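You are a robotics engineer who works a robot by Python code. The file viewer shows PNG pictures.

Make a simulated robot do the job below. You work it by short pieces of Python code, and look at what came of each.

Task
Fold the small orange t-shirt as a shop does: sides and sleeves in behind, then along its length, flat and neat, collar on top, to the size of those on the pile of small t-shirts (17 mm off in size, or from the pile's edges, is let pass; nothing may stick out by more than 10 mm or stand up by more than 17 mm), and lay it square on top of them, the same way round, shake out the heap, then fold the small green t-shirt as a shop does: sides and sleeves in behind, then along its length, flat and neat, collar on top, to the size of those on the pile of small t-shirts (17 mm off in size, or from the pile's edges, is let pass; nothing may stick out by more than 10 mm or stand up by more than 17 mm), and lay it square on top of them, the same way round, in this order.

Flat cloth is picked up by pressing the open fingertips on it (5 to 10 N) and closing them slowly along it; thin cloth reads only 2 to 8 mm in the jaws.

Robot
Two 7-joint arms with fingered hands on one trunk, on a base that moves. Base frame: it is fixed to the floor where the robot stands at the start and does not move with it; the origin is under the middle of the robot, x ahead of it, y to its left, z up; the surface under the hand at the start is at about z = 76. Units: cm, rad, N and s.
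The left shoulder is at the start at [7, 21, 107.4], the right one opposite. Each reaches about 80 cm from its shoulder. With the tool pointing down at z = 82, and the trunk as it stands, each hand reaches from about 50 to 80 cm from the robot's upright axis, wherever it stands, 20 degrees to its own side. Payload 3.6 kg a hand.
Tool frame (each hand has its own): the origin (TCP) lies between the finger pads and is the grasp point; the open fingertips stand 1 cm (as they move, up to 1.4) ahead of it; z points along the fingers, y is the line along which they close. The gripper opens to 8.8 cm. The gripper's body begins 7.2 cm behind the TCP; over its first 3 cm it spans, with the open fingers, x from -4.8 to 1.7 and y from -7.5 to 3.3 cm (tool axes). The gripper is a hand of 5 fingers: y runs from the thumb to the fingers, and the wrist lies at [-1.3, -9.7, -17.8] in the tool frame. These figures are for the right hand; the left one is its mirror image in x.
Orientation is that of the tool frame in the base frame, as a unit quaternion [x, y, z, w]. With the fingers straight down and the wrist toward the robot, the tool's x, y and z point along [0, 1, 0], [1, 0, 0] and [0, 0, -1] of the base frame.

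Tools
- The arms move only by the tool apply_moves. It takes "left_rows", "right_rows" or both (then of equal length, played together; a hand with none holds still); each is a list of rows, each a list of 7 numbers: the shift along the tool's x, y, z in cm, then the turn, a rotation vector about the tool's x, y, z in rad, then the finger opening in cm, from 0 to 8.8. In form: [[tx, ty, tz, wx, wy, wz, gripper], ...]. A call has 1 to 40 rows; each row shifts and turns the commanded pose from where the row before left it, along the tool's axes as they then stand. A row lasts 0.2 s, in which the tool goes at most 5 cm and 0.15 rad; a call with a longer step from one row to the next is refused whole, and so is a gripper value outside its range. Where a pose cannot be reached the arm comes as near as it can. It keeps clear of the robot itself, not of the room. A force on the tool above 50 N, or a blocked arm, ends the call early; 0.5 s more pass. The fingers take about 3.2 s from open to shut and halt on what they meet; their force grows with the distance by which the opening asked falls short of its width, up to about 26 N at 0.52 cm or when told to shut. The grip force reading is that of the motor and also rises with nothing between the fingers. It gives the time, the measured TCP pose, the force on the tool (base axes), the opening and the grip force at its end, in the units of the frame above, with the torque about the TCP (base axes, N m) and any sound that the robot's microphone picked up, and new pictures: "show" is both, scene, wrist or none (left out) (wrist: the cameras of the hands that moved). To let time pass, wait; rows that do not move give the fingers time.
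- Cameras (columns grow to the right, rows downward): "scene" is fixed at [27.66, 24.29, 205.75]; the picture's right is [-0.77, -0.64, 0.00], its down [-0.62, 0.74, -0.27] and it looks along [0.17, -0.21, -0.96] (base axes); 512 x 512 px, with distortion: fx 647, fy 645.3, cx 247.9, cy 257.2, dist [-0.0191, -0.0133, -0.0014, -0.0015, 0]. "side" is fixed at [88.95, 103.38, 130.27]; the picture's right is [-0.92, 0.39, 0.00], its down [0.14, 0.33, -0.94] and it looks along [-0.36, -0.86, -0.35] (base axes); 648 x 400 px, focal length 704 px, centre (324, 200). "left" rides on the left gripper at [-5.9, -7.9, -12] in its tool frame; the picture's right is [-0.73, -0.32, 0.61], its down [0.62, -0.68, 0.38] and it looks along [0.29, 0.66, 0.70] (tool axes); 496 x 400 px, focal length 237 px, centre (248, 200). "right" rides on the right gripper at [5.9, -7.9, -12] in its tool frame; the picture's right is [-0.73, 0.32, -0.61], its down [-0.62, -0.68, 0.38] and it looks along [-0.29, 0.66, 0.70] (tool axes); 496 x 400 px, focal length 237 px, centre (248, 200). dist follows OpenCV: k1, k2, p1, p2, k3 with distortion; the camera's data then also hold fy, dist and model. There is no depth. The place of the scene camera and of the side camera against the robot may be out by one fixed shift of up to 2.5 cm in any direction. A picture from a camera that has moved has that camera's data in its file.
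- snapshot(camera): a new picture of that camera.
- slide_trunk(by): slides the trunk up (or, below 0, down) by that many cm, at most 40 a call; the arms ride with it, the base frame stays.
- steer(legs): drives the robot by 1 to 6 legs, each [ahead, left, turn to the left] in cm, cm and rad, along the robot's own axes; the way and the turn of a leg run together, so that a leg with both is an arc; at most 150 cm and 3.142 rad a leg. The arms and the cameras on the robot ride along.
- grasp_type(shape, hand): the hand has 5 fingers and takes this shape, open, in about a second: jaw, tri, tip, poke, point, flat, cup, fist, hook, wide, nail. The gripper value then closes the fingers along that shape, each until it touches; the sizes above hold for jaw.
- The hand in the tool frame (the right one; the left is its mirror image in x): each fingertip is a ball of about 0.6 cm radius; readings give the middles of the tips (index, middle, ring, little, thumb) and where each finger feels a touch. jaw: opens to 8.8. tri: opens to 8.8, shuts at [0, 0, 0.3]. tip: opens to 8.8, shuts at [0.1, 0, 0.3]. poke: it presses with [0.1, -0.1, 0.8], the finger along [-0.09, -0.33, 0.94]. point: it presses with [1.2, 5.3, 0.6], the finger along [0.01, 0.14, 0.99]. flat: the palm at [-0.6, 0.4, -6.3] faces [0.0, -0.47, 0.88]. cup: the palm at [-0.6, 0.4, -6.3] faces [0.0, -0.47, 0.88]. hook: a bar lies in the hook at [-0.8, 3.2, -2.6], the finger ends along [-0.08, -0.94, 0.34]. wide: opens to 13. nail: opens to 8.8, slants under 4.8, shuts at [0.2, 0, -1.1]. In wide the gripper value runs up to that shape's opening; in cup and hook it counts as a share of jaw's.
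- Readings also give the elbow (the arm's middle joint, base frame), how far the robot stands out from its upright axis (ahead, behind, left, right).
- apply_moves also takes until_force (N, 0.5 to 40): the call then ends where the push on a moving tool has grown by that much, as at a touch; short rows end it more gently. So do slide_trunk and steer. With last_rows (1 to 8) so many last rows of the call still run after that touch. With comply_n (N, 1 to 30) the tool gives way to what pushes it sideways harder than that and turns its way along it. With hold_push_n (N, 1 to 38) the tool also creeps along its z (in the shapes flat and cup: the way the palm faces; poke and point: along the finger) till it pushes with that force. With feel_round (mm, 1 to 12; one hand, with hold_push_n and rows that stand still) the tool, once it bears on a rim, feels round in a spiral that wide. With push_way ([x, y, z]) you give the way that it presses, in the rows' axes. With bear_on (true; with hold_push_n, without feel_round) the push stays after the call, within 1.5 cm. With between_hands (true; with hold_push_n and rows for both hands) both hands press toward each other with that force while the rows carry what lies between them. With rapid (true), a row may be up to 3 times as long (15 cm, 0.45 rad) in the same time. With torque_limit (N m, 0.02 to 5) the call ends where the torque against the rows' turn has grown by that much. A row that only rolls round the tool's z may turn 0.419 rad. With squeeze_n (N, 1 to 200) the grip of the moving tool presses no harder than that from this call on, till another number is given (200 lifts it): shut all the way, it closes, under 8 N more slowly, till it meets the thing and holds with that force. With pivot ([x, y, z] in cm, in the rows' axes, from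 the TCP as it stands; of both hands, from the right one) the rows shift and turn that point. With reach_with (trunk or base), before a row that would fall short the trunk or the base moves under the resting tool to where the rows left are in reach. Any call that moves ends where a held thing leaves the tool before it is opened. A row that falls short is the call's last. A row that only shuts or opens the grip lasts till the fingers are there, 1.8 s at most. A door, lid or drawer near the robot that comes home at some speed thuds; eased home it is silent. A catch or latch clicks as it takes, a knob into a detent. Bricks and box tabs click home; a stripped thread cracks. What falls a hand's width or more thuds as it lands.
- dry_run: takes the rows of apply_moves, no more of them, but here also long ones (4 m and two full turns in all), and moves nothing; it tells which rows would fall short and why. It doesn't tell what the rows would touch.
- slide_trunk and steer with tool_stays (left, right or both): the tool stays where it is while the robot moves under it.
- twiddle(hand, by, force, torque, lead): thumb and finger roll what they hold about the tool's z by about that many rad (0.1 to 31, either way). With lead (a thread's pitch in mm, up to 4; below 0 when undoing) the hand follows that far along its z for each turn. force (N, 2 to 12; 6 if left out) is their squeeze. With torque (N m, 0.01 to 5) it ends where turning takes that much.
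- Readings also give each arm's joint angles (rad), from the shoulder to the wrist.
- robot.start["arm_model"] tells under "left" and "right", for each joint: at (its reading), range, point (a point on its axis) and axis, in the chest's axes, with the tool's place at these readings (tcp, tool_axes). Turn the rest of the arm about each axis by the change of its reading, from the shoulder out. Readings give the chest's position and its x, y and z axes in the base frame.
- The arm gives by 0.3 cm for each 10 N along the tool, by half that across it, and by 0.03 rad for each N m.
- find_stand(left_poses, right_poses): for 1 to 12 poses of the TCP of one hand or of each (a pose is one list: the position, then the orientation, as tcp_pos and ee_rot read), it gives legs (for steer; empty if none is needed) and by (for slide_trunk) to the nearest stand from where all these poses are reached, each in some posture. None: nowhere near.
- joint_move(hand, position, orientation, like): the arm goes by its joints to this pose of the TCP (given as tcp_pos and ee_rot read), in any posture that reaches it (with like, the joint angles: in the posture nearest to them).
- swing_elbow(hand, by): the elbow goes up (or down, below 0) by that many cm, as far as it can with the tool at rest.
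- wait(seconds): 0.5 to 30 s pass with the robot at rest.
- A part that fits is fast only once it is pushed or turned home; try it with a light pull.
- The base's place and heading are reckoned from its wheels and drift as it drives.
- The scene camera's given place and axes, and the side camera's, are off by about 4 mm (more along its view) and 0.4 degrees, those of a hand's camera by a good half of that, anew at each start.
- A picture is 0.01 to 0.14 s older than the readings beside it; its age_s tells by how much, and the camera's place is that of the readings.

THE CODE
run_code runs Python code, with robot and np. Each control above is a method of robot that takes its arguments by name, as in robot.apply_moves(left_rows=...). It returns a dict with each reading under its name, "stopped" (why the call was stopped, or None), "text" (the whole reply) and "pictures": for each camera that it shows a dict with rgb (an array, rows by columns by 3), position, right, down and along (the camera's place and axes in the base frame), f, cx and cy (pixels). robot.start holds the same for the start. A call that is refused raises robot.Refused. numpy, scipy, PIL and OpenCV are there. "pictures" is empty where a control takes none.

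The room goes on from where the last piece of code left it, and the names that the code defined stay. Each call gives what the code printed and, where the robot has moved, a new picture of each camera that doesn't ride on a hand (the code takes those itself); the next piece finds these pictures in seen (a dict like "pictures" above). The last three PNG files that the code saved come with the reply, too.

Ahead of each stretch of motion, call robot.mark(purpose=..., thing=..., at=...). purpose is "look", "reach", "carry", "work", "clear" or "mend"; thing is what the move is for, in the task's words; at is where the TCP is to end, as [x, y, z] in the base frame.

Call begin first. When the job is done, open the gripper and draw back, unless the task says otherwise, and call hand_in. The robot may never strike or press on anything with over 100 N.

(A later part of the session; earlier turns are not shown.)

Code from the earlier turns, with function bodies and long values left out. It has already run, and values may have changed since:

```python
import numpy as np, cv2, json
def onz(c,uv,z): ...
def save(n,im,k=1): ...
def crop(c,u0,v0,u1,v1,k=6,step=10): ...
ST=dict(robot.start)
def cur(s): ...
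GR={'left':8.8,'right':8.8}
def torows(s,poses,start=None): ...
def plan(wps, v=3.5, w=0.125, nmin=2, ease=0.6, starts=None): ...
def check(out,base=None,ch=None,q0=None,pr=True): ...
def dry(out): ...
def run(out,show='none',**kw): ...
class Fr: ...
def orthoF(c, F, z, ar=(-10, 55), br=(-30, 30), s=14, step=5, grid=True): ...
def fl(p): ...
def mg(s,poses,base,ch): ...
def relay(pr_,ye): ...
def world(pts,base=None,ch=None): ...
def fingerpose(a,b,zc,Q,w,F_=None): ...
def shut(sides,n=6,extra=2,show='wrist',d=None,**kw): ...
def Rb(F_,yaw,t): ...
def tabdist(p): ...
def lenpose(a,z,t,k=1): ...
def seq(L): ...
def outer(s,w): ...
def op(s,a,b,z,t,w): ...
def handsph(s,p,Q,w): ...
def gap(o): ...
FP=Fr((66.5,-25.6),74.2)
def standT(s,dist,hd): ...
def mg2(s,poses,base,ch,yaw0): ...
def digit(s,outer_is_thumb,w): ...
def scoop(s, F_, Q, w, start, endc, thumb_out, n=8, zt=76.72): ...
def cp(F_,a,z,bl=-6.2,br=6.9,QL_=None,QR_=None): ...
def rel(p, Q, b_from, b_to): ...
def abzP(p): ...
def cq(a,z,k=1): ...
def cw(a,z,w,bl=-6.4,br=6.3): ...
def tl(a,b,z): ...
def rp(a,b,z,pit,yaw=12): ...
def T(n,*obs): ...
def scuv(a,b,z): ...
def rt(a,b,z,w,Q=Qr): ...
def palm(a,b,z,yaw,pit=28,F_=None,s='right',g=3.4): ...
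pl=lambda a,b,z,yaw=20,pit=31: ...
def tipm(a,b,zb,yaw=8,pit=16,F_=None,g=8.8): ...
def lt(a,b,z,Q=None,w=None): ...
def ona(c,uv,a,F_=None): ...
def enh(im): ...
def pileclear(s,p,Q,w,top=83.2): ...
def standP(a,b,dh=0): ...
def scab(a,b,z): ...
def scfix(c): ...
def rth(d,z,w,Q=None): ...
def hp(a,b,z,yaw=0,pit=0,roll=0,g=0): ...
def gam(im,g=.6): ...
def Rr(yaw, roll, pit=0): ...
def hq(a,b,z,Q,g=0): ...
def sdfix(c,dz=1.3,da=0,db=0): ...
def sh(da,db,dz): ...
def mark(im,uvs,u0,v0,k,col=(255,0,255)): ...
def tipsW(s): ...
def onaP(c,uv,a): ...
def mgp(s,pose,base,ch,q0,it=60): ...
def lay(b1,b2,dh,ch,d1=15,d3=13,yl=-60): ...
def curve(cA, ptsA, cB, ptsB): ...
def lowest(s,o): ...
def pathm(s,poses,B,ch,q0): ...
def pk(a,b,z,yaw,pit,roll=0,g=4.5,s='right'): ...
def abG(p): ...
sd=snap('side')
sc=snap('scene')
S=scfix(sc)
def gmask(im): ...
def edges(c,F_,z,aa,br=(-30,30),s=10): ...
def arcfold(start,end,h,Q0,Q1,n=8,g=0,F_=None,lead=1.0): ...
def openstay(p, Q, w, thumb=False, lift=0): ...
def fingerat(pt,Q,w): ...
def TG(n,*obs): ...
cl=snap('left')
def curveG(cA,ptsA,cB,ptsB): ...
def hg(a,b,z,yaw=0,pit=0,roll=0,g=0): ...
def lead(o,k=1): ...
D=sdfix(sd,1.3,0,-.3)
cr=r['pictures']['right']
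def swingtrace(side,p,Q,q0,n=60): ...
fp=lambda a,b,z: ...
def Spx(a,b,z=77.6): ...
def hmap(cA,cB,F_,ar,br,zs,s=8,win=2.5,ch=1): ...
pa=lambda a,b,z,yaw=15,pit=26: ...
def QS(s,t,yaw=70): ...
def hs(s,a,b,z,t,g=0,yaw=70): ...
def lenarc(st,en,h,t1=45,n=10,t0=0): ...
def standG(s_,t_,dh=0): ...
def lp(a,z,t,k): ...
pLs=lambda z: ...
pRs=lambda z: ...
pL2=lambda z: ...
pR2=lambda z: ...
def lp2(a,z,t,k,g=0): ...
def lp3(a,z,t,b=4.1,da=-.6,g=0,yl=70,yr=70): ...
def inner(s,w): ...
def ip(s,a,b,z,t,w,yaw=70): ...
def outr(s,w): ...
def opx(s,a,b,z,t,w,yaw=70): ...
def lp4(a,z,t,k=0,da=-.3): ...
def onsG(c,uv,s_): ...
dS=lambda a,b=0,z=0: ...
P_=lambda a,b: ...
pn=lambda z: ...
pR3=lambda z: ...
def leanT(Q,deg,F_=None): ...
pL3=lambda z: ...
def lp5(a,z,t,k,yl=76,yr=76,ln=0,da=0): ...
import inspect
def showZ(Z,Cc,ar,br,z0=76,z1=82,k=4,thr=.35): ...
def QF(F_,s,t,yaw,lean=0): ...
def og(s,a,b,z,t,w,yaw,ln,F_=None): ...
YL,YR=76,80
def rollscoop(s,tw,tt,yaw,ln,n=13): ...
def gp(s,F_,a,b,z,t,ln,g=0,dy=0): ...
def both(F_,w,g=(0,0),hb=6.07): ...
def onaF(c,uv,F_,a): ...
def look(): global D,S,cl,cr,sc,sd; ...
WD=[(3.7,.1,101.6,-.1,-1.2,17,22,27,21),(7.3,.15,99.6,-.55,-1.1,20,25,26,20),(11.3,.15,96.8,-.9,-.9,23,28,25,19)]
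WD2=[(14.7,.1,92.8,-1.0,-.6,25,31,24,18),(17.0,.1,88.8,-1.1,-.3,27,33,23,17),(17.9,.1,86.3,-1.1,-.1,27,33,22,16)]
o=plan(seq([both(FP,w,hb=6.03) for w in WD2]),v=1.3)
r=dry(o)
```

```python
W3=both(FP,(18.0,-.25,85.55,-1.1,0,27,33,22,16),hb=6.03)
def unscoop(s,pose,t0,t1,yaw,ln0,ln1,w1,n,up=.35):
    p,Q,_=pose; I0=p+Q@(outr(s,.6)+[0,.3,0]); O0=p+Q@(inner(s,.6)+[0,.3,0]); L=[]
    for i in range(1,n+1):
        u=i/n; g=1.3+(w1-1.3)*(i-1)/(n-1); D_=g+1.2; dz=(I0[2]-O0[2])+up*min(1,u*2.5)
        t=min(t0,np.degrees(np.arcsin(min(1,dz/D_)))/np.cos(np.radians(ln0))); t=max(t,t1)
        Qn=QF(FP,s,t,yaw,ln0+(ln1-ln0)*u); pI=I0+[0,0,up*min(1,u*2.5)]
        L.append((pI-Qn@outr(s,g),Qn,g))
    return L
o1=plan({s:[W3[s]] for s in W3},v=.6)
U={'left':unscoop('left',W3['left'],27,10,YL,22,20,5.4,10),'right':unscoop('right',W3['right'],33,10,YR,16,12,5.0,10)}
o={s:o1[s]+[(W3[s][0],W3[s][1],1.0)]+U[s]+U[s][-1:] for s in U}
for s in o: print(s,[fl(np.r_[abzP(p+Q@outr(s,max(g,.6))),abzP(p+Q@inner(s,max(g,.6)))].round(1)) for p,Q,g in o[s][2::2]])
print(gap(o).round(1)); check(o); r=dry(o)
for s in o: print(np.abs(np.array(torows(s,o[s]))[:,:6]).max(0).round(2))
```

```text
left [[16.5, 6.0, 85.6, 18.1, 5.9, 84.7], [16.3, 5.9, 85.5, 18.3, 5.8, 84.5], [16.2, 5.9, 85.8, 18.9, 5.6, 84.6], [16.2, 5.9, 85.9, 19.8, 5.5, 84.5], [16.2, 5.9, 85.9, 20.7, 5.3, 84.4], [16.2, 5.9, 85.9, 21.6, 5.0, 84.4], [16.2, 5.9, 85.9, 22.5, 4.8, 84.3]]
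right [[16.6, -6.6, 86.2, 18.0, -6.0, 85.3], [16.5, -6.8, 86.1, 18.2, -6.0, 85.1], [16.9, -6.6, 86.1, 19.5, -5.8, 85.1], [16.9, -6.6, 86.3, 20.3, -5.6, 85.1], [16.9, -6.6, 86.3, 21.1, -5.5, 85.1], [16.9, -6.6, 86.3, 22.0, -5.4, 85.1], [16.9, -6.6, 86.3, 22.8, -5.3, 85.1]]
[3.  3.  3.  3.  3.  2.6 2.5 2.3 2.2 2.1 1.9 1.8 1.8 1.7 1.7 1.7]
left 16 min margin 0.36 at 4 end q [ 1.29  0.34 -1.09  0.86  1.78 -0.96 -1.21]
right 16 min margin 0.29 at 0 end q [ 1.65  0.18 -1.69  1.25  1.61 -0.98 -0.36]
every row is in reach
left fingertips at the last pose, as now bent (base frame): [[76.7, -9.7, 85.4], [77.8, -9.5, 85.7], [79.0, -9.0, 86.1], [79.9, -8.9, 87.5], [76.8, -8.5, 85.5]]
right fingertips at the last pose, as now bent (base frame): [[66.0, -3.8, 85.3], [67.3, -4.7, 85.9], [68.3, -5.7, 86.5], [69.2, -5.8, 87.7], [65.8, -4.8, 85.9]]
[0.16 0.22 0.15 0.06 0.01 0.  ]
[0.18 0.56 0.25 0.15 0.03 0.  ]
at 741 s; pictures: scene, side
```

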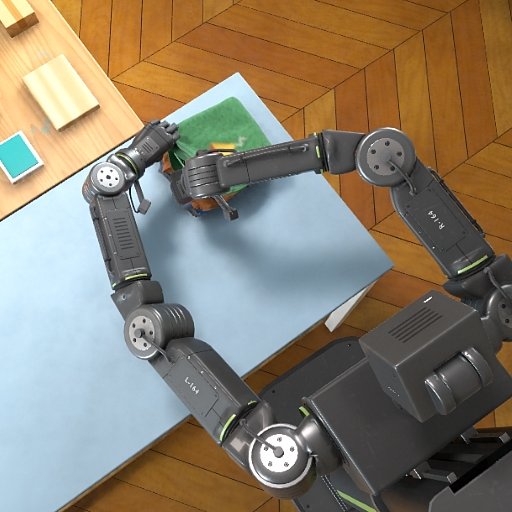

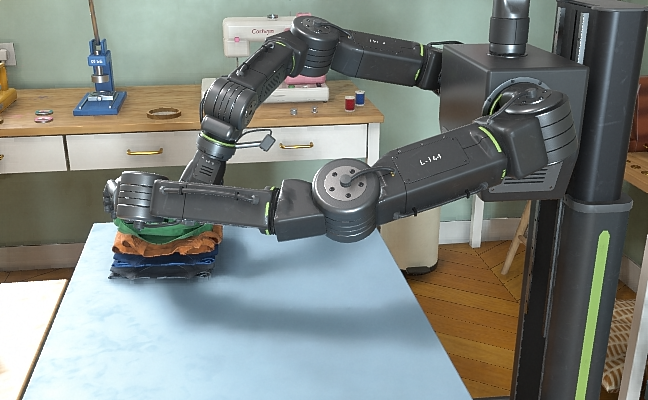

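```python
W3=both(FP,(18.0,-.25,85.6,-1.1,.15,27,33,22,16),hb=6.03)
def unscoop(s,pose,ts,yaw,ln0,ln1,w1,n,zO):
    p,Q,_=pose; I0=p+Q@(outr(s,.6)+[0,.3,0]); L=[]
    for i in range(1,n+1):
        u=i/n; g=1.0+(w1-1.0)*(i-1)/(n-1); t=np.interp(u,np.linspace(0,1,len(ts)),ts)
        Qn=QF(FP,s,t,yaw,ln0+(ln1-ln0)*u); pn=I0-Qn@(outr(s,g)+[0,.3*(1-u),0]); pn[2]+=zO-(pn+Qn@inner(s,g))[2]
        L.append((pn,Qn,g))
    return L
o1=plan({s:[W3[s]] for s in W3},v=.6)
U={'left':unscoop('left',W3['left'],[27,26,21,17,14.5],YL,22,21,5.4,11,84.8),'right':unscoop('right',W3['right'],[33,30,23,18,14.5],YR,16,13,5.2,11,85.05)}
o={s:o1[s]+U[s]+U[s][-1:] for s in U}
for s in o: print(s,[fl(np.r_[abzP(p+Q@outr(s,max(g,.6))),abzP(p+Q@inner(s,max(g,.6)))].round(1)) for p,Q,g in o[s][2::2]])
print(gap(o).round(1)); r=dry(o)
for s in o: print(np.abs(np.array(torows(s,o[s]))[:,:6]).max(0).round(2))
if 'short' not in r['text'][:80] and gap(o).min()>1.2:
    robot.mark(purpose='carry',thing='small green t-shirt (onto the pile)',at=fl(W3['right'][0]))
    run(o1)
    robot.mark(purpose='clear',thing='small green t-shirt',at=fl(o['right'][-1][0]))
    run({s:U[s]+U[s][-1:] for s in U}); look()
    for s in ('left','right'): print(s,[fl(abzP(x).round(2)) for x in tipsW(s)],ST[s+'_touch'])
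    save('a.png',np.hstack([orthoF(cr,FP,85,(-9,26),(-14,17),20),orthoF(S,FP,85,(-9,26),(-14,17),20)])); save('b.png',np.hstack([cl['rgb'],cr['rgb']]),2); save('c.png',crop(sd,85,120,265,290,5))
```

```text
left [[16.5, 6.0, 85.7, 18.1, 5.9, 84.9], [16.5, 5.9, 85.8, 18.4, 5.7, 84.8], [16.4, 5.9, 86.2, 19.2, 5.7, 84.8], [16.4, 5.9, 86.4, 20.0, 5.5, 84.8], [16.3, 5.9, 86.6, 20.8, 5.3, 84.8], [16.3, 5.9, 86.7, 21.6, 5.2, 84.8], [16.2, 5.9, 86.8, 22.5, 5.0, 84.8]]
right [[16.6, -6.6, 86.2, 18.0, -6.0, 85.3], [16.6, -6.7, 86.1, 18.4, -6.0, 85.0], [16.7, -6.7, 86.4, 19.3, -5.8, 85.0], [16.7, -6.6, 86.5, 20.2, -5.6, 85.0], [16.8, -6.6, 86.5, 21.1, -5.4, 85.0], [16.8, -6.6, 86.5, 22.0, -5.3, 85.0], [16.9, -6.6, 86.4, 23.0, -5.1, 85.0]]
[3.  3.  3.  3.  2.9 2.9 2.8 2.7 2.6 2.5 2.3 2.2 2.1 2.  1.9 1.9]
every row is in reach
left fingertips at the last pose, as now bent (base frame): [[76.7, -9.8, 86.2], [77.8, -9.5, 86.4], [79.0, -9.0, 86.8], [80.0, -8.9, 88.2], [76.8, -8.5, 86.2]]
right fingertips at the last pose, as now bent (base frame): [[66.1, -3.8, 85.2], [67.3, -4.7, 85.9], [68.4, -5.7, 86.6], [69.2, -5.7, 87.8], [65.9, -4.8, 86.0]]
[0.14 0.17 0.17 0.03 0.01 0.  ]
[0.18 0.24 0.16 0.04 0.01 0.  ]
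t=742.0 stopped=None base=[7.81, 5.1, -0.277] chest=[8.33, 5.02, 104.63]
  left [76.77, -10.42, 85.43] F [0.5, -1.1, 1.7] w 0.65 gf 26.5 q [ 1.23  0.27 -0.93  0.68  2.04 -1.02 -1.55]
  right [65.0, -7.06, 85.9] F [0.2, -0.6, -1.3] w 0.29 gf 25.7 q [ 1.81  0.03 -1.92  1.24  1.57 -1.13 -0.2 ]
t=744.9 stopped=None base=[7.81, 5.1, -0.277] chest=[8.32, 5.02, 104.72]
  left [76.87, -8.34, 86.01] F [0.5, -1.1, 1.1] w 5.51 gf 0.1 q [ 1.28  0.37 -1.08  0.89  1.85 -0.94 -1.25]
  right [66.24, -4.72, 85.94] F [0.1, -0.5, -0.3] w 5.15 gf 0.1 q [ 1.72  0.14 -1.79  1.25  1.66 -0.94 -0.33]
left [[16.07, 5.45, 86.54], [16.6, 6.66, 86.98], [16.95, 7.96, 87.81], [17.16, 8.84, 89.07], [22.59, 5.02, 84.7]] [None, None, None, None, [-0.23, -3.74, 0.97]]
right [[23.02, -5.6, 84.89], [22.72, -4.34, 85.25], [22.64, -3.03, 85.92], [22.89, -1.93, 87.06], [16.92, -6.62, 86.28]] [[0.76, 3.25, 0.99], None, None, None, None]
at 745 s; pictures: scene, side, a.png, b.png, c.png
```

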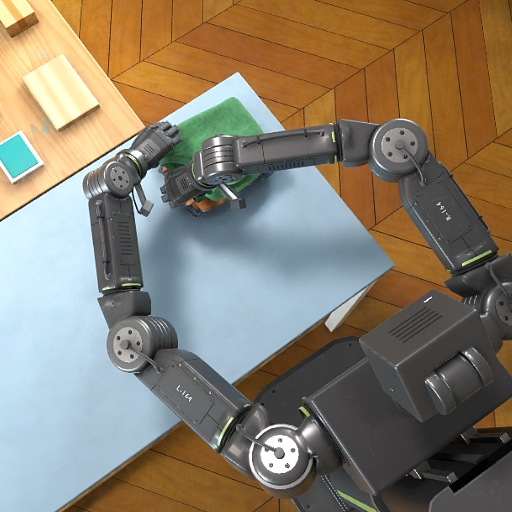

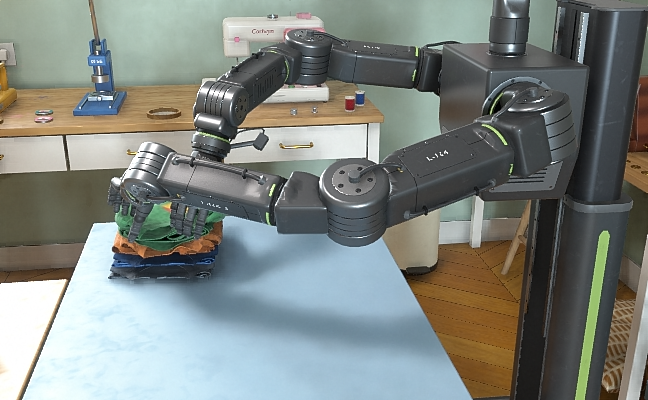

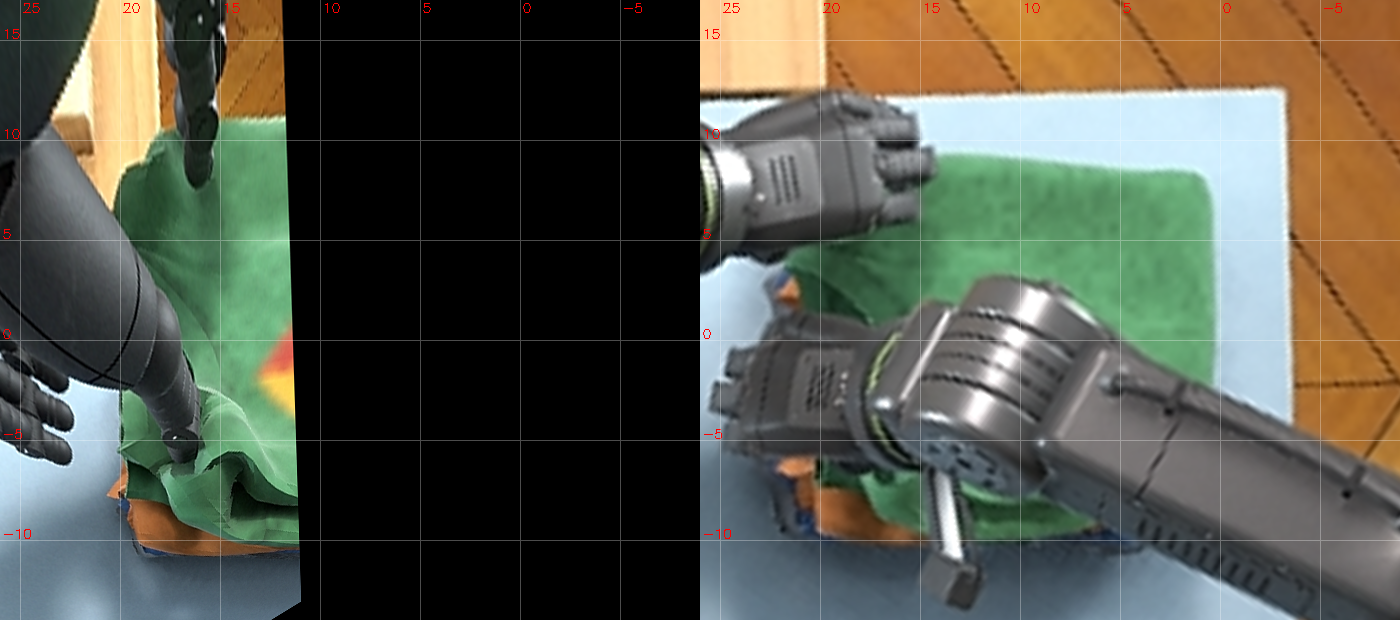

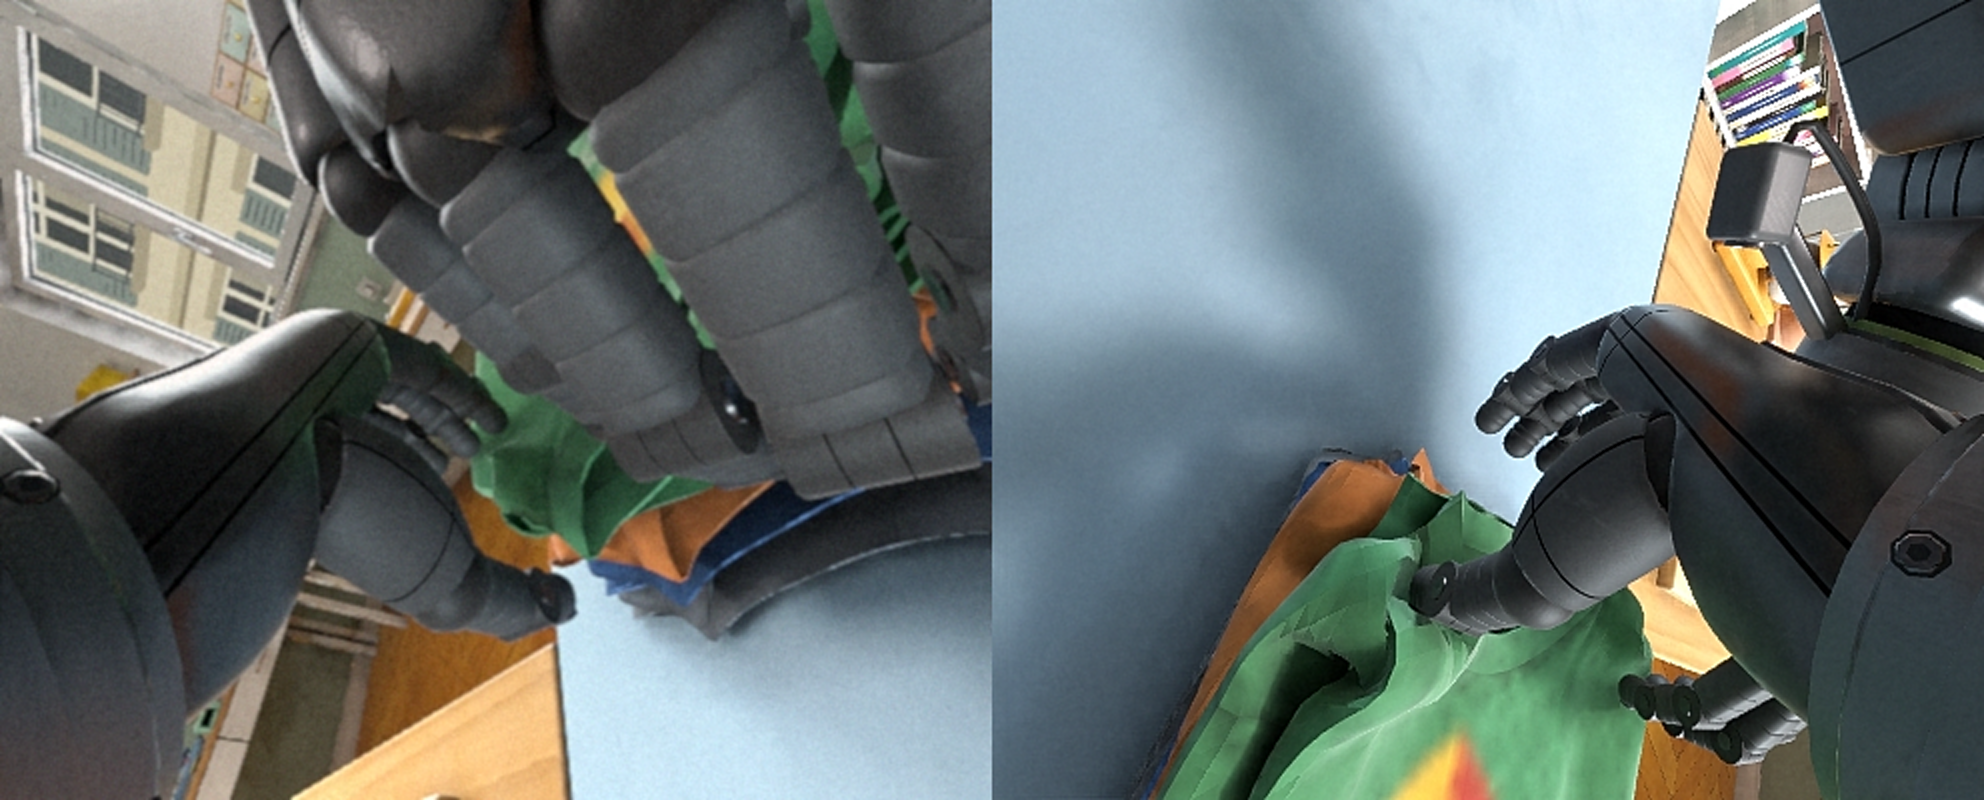

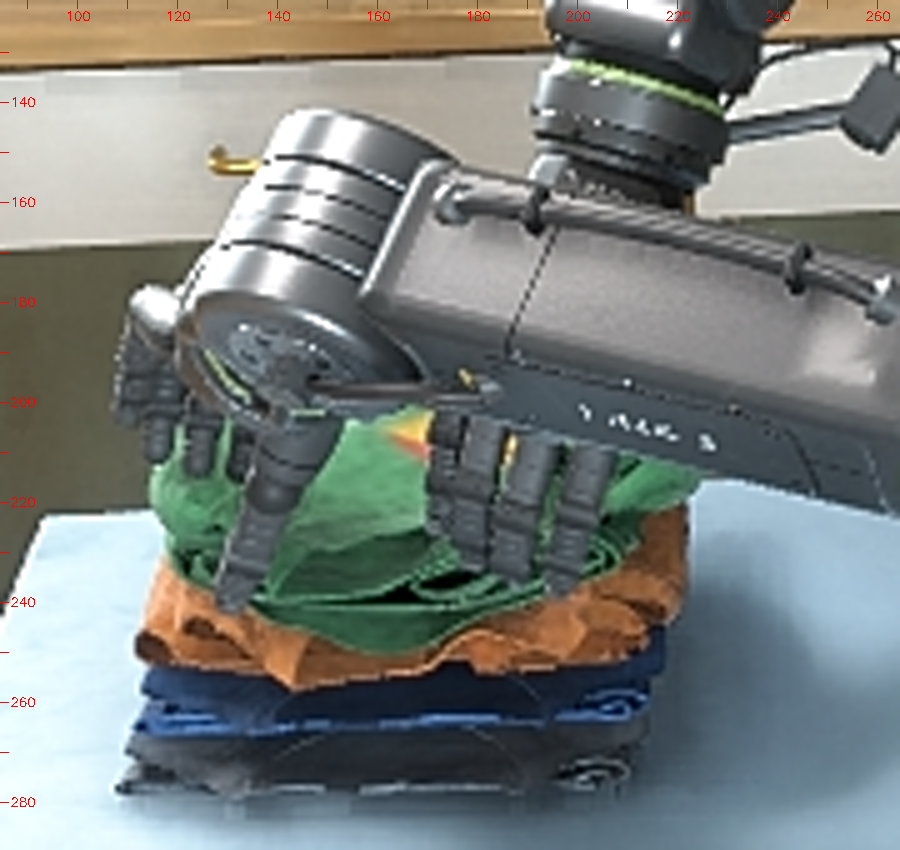

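```python
ogP=lambda s,a,b,z,t,w,yaw,ln: og(s,a,b,z,t,w,yaw,ln,FP)
for s in ('left','right'): p,Q=cur(s); print(s,abzP(p+Q@outr(s,GR[s])).round(2))
WL=[ogP('left',17.6,6,88.6,14,5.4,YL,21),ogP('left',21.5,6.3,91,13,5.4,YL,20),ogP('left',24.5,6.6,92.3,12,5.4,YL,19),ogP('left',26,7,92.8,12,5.4,YL,18),ogP('left',26.5,7,93,12,5.4,YL,18)]
WR=[ogP('right',17.0,-6.65,86.35,14.5,5.2,YR,13),ogP('right',17.8,-7.0,86.25,13,5.2,YR,12),ogP('right',18.7,-7.35,86.05,12,5.2,YR,11),ogP('right',19.2,-7.8,87.6,11,5.2,77,10),ogP('right',17.5,-11.5,90.5,8,5.2,66,8)]
o=plan({'left':WL,'right':WR},v=1.3); print(gap(o).round(1)); check(o); r=dry(o)
if 'short' not in r['text'][:80] and gap(o).min()>1.2:
    robot.mark(purpose='work',thing='small green t-shirt (smooth its near shoulder)',at=fl(WR[-1][0]))
    run(o); look()
    save('a.png',np.hstack([orthoF(cl,FP,85,(-9,26),(-14,17),20),orthoF(S,FP,85,(-9,26),(-14,17),20)])); save('b.png',np.hstack([cl['rgb'],cr['rgb']]),2); save('c.png',crop(sd,85,120,265,290,5))
```

```text
left [16.25  5.85 86.75]
right [16.91 -6.61 86.36]
[2.1 2.7 3.4 4.  4.7 5.4 6.2 6.9 7.6 7.9 7.8 8.  8.4 8.9 9.5]
left 15 min margin 0.24 at 13 end q [ 1.51  0.43 -1.28  0.62  2.14 -1.17 -1.41]
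right 15 min margin 0.43 at 9 end q [ 1.75  0.27 -1.69  1.53  1.5  -0.96  0.12]
every row is in reach
left fingertips at the last pose, as now bent (base frame): [[79.9, -2.1, 92.9], [81.3, -2.0, 93.3], [82.7, -2.1, 94.0], [83.6, -2.0, 95.3], [81.2, 4.3, 91.4]]
right fingertips at the last pose, as now bent (base frame): [[63.9, -0.6, 90.0], [64.9, -1.5, 90.2], [66.0, -2.3, 90.8], [67.0, -2.8, 92.0], [60.1, -5.8, 90.5]]
t=749.2 stopped=None base=[7.81, 5.1, -0.277] chest=[8.32, 5.03, 104.63]
  left [80.71, 1.18, 92.51] F [0.0, -0.8, 0.2] w 5.51 gf 0.1 q [ 1.45  0.43 -1.05  0.67  1.92 -1.22 -1.35]
  right [62.23, -3.21, 90.59] F [-0.2, -0.2, -0.7] w 5.2 gf 0.1 q [ 1.84  0.27 -1.79  1.54  1.59 -0.87  0.12]
at 749 s; pictures: scene, side, a.png, b.png, c.png
```

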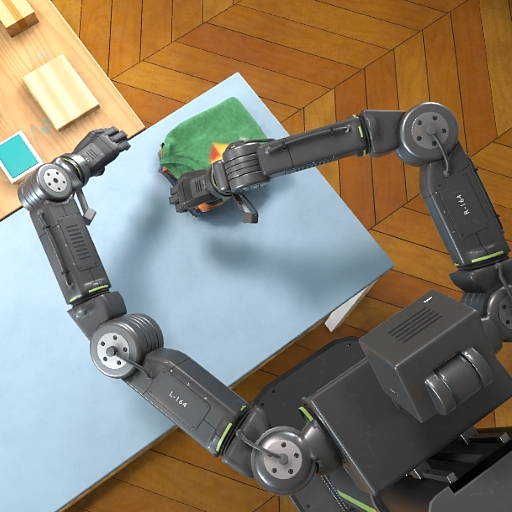

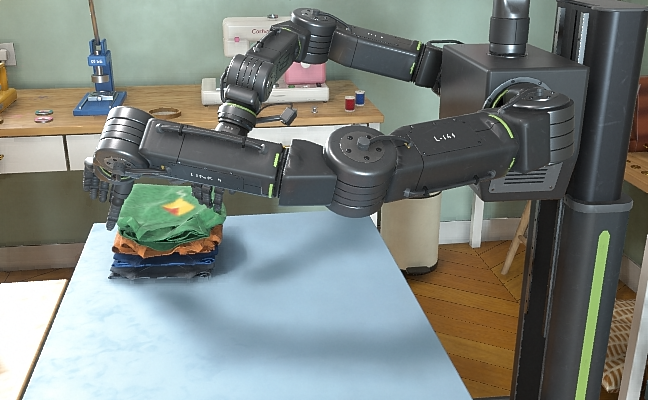

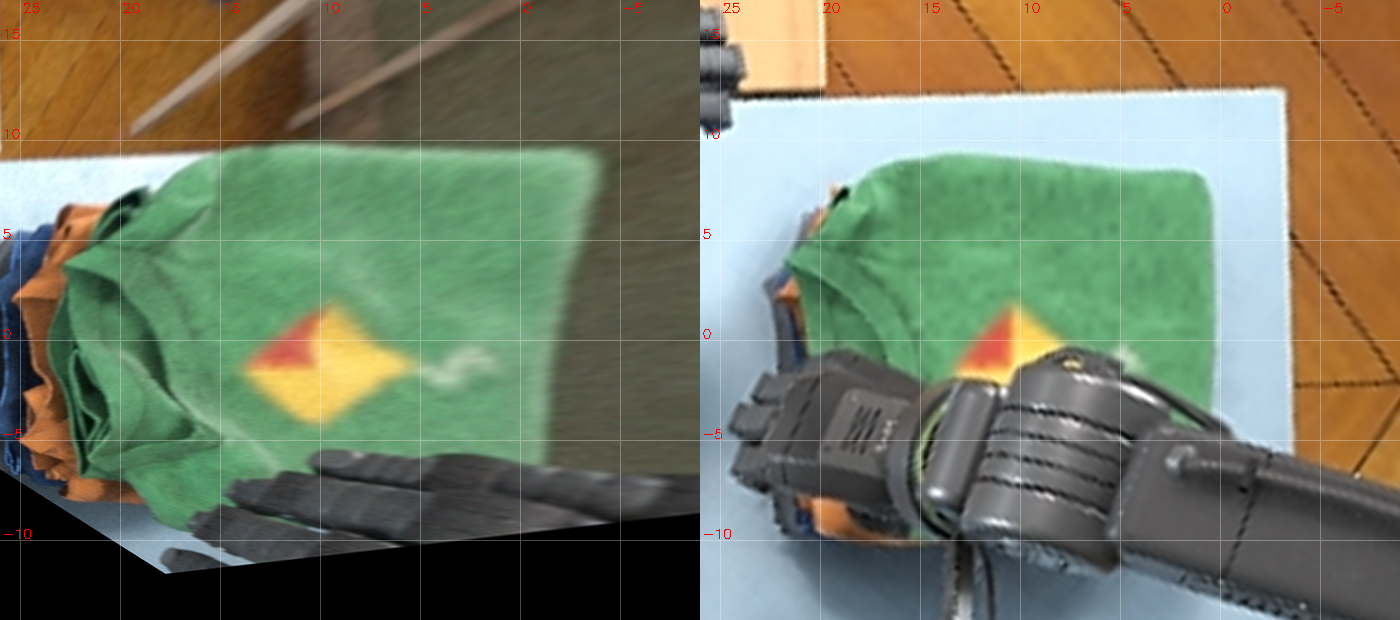

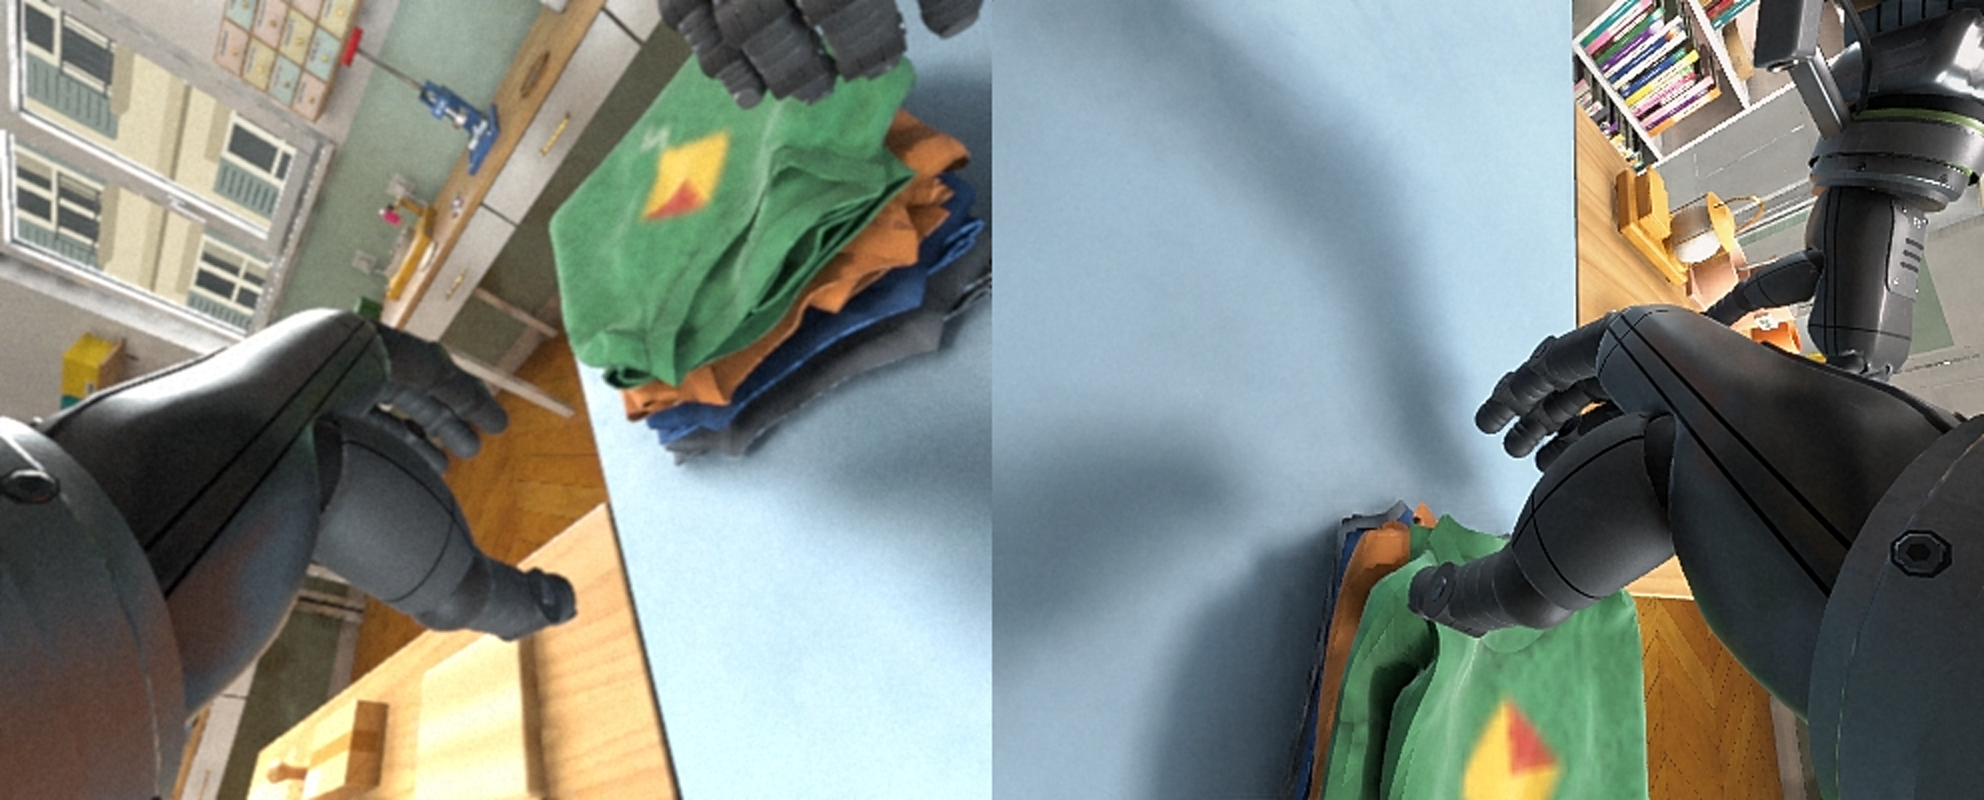

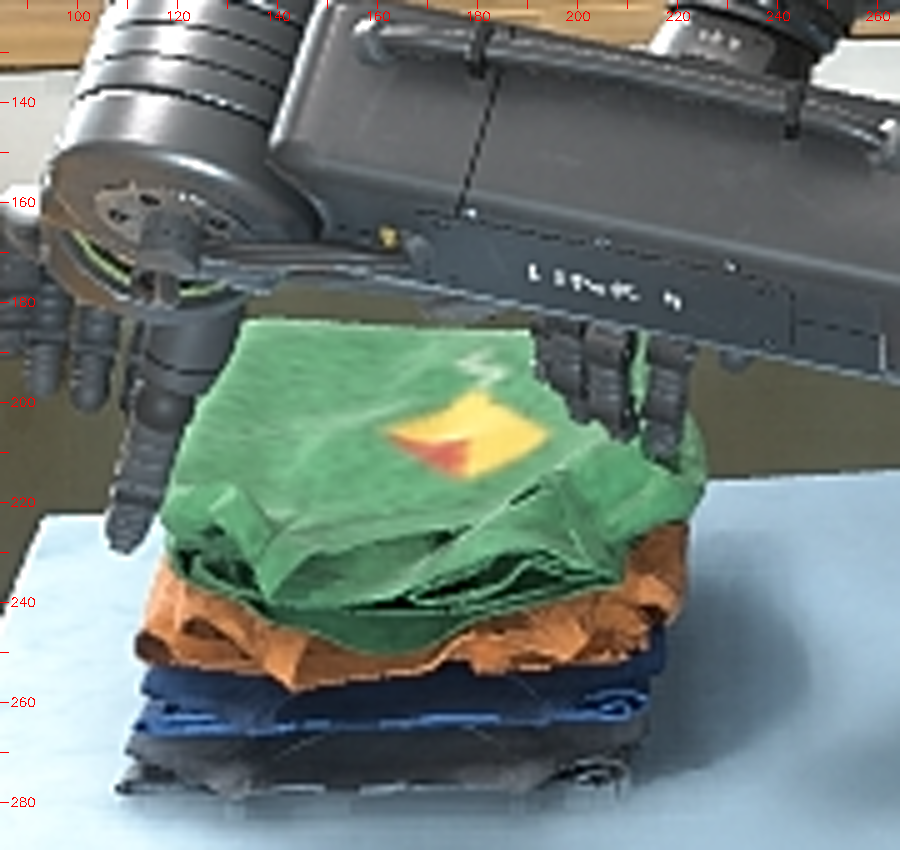

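```python
save('a.png',crop(cr,140,240,340,400,6)); save('b.png',crop(cl,265,10,496,240,5)); save('c.png',crop(sd,100,170,240,285,8))
T('print tip',(cl,(348,104)),(cr,(257,348)),(D,(178,215)))
T('near neck',(cl,(448,88)),(cr,(228,257)))
T('far neck',(cl,(339,192)),(D,(139,240)),(S,(160,160)))
for uv in [(224.5,213),(225,217),(221,221)]: print([fl(onaF(D,uv,FP,a).round(1)) for a in (9,11,13,15)])
for uv in [(161,395),(165,360),(172,320),(180,297),(193,285)]: print(uv,[fl(abzP(onz(cr,uv,z)).round(1)) for z in (83.5,84.5,85.5)])
for uv in [(190,395),(200,360),(212,335),(220,320)]: print('top',uv,[fl(abzP(onz(cr,uv,z)).round(1)) for z in (85,86,87)])
```

```text
print tip [13.14 -1.48 84.88] [0.51 0.17 0.43]
near neck [20.8  -6.44 84.62] [0.24 0.24]
far neck [21.25  4.39 84.02] [0.47 0.45 0.6 ]
[[9.0, -9.9, 83.4], [11.0, -9.9, 84.2], [13.0, -10.0, 85.0], [15.0, -10.0, 85.8]]
[[9.0, -9.9, 82.6], [11.0, -10.0, 83.4], [13.0, -10.0, 84.2], [15.0, -10.1, 85.0]]
[[9.0, -9.2, 81.9], [11.0, -9.2, 82.7], [13.0, -9.3, 83.5], [15.0, -9.4, 84.3]]
(161, 395) [[10.6, -9.9, 83.5], [10.9, -10.4, 84.5], [11.3, -11.0, 85.5]]
(165, 360) [[12.7, -10.1, 83.5], [12.9, -10.6, 84.5], [13.1, -11.2, 85.5]]
(172, 320) [[15.3, -10.1, 83.5], [15.4, -10.7, 84.5], [15.5, -11.2, 85.5]]
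(180, 297) [[16.9, -9.8, 83.5], [17.0, -10.3, 84.5], [17.0, -10.9, 85.5]]
(193, 285) [[18.0, -8.7, 83.5], [17.9, -9.4, 84.5], [17.9, -10.0, 85.5]]
top (190, 395) [[10.8, -8.5, 85.0], [11.1, -9.2, 86.0], [11.5, -9.9, 87.0]]
top (200, 360) [[12.8, -8.0, 85.0], [13.0, -8.8, 86.0], [13.3, -9.5, 87.0]]
top (212, 335) [[14.4, -7.2, 85.0], [14.6, -8.0, 86.0], [14.7, -8.8, 87.0]]
top (220, 320) [[15.5, -6.6, 85.0], [15.6, -7.4, 86.0], [15.7, -8.2, 87.0]]
at 749 s; pictures: a.png, b.png, c.png
```

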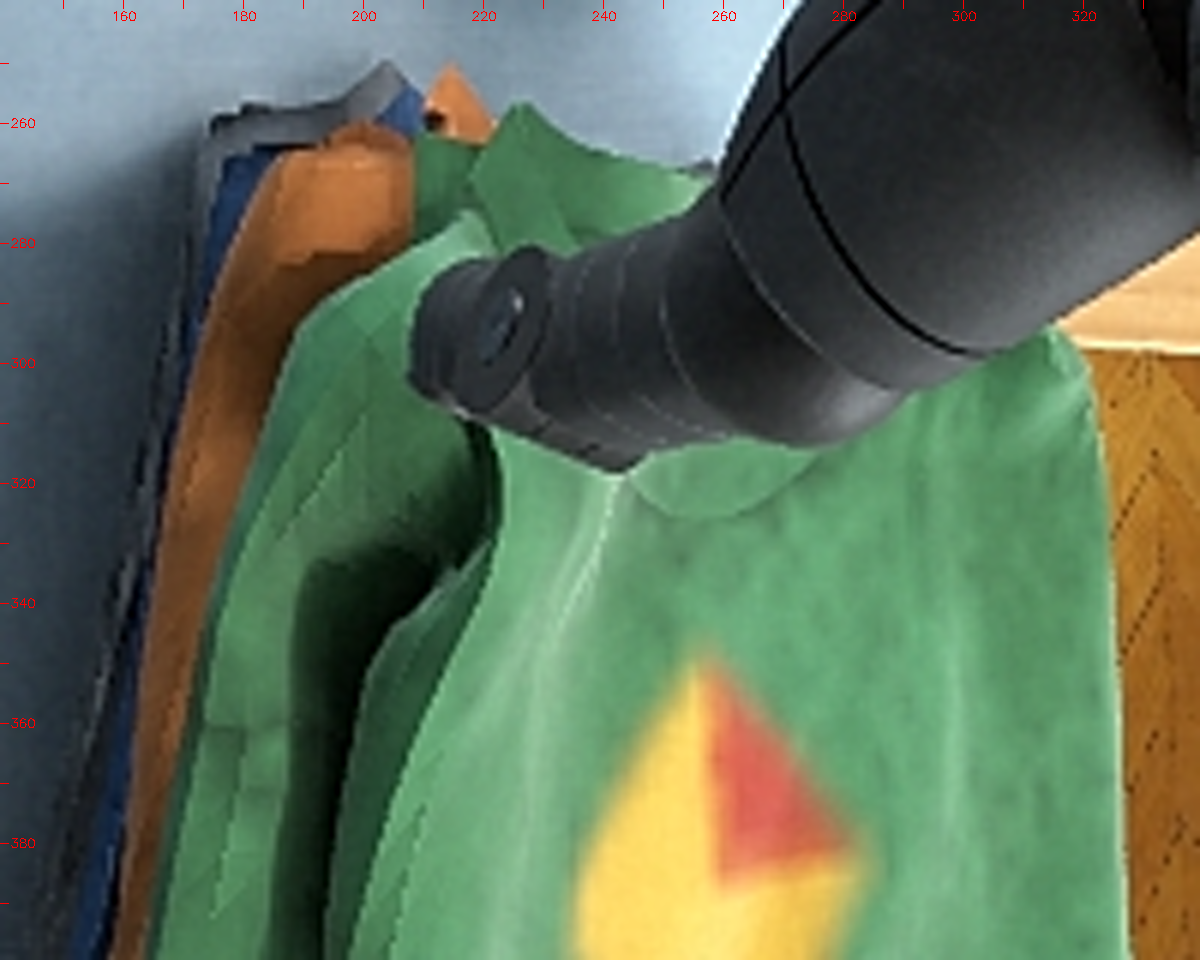

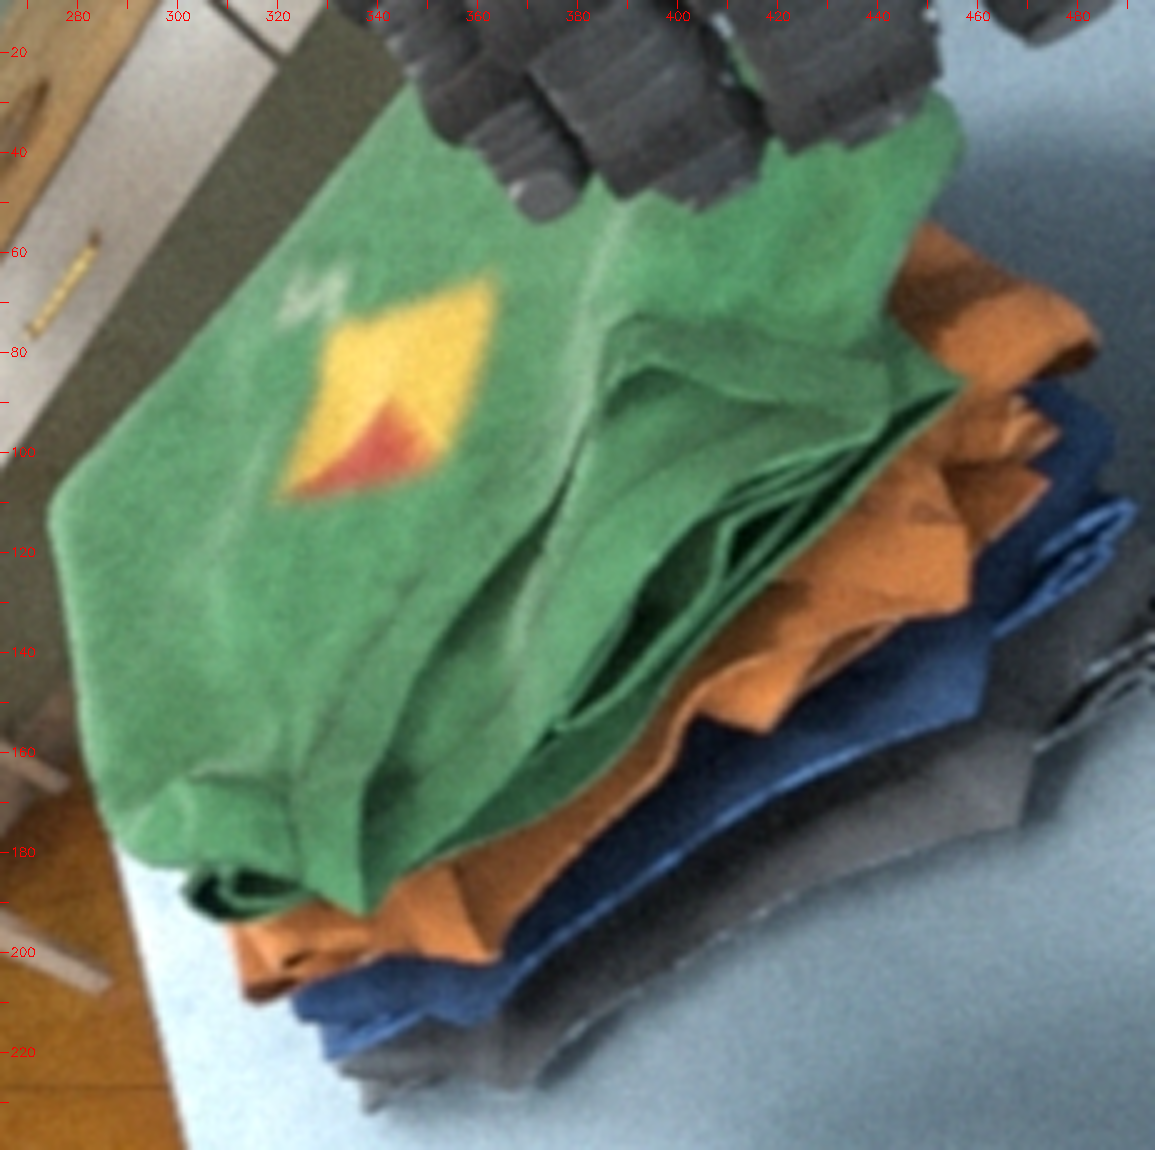

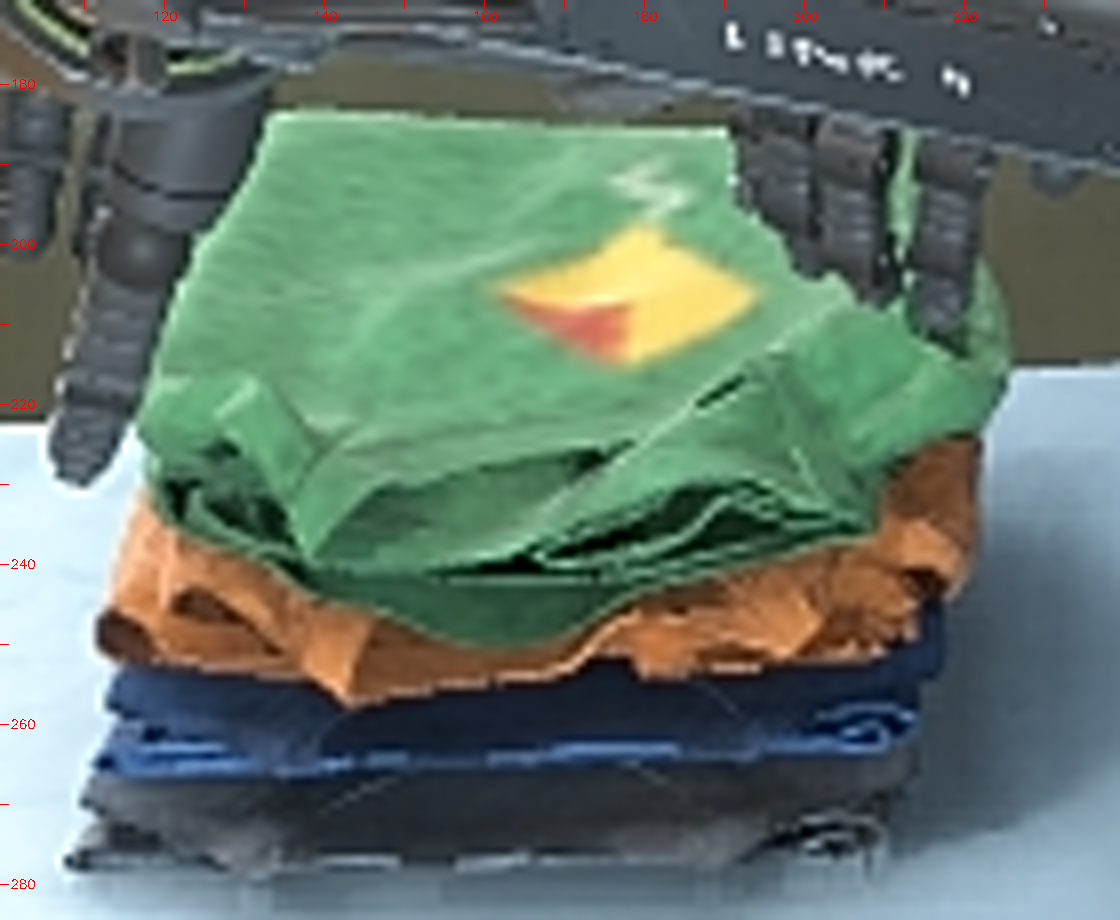

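```python
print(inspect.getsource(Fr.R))
def fgp(a,b,z,yaw,pit,roll,w):
    Q=FP.R(yaw,pit,roll); return (FP.P(a,b,z)-Q@np.array([-.9,w/2+.6,.3]),Q,w)
def tipsof(s,pose):
    p,Q,w=pose; m=-1 if s=='left' else 1
    return [fl(abzP(p+Q@np.array(x)).round(1)) for x in [[.5*m,w/2+.55,.38],[-.9*m,w/2+.6,.3],[-2.3*m,w/2+.6,0],[-3.6*m,w/2+.65,-1.1],[0,-w/2-.65,.2]]]
for yaw,pit,roll in [(0,30,0),(8,30,0),(8,30,5),(8,30,-5),(12,35,0),(5,25,0)]:
    P_=fgp(13,-12.2,84.3,yaw,pit,roll,5.5)
    o=plan({'right':[fgp(18,-13,88.5,35,15,0,5.4),fgp(13.5,-13,85.5,yaw+5,pit-3,roll,5.5),P_,fgp(13,-9,84.3,yaw,pit,roll,5.5)]},v=2.5)
    print(yaw,pit,roll,tipsof('right',P_),round(lowest('right',o),1)); check(o)
```

```text
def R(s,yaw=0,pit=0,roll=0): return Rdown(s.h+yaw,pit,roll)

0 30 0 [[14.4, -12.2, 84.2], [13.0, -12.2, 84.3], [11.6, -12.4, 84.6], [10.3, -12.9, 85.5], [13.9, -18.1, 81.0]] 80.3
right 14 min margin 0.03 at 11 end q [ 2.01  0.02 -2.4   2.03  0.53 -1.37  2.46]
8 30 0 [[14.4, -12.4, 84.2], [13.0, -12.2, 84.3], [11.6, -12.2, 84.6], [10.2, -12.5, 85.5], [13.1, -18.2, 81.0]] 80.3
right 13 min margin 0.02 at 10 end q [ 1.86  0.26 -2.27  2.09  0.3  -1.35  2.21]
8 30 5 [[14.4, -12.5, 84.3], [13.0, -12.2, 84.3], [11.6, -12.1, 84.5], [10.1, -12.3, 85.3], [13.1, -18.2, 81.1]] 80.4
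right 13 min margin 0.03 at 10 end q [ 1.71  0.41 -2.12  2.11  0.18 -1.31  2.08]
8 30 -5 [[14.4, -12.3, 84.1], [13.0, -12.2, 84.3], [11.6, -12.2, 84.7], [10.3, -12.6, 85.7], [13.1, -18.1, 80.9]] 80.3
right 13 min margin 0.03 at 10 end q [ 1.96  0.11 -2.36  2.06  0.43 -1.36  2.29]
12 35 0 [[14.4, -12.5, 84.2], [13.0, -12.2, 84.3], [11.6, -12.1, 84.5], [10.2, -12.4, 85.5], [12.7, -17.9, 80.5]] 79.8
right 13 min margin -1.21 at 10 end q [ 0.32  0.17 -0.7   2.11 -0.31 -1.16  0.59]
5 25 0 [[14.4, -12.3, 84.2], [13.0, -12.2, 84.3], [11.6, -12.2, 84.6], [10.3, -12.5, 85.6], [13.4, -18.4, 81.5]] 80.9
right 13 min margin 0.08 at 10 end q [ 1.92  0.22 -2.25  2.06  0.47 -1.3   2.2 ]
at 749 s; pictures: none, as the robot has not moved
```

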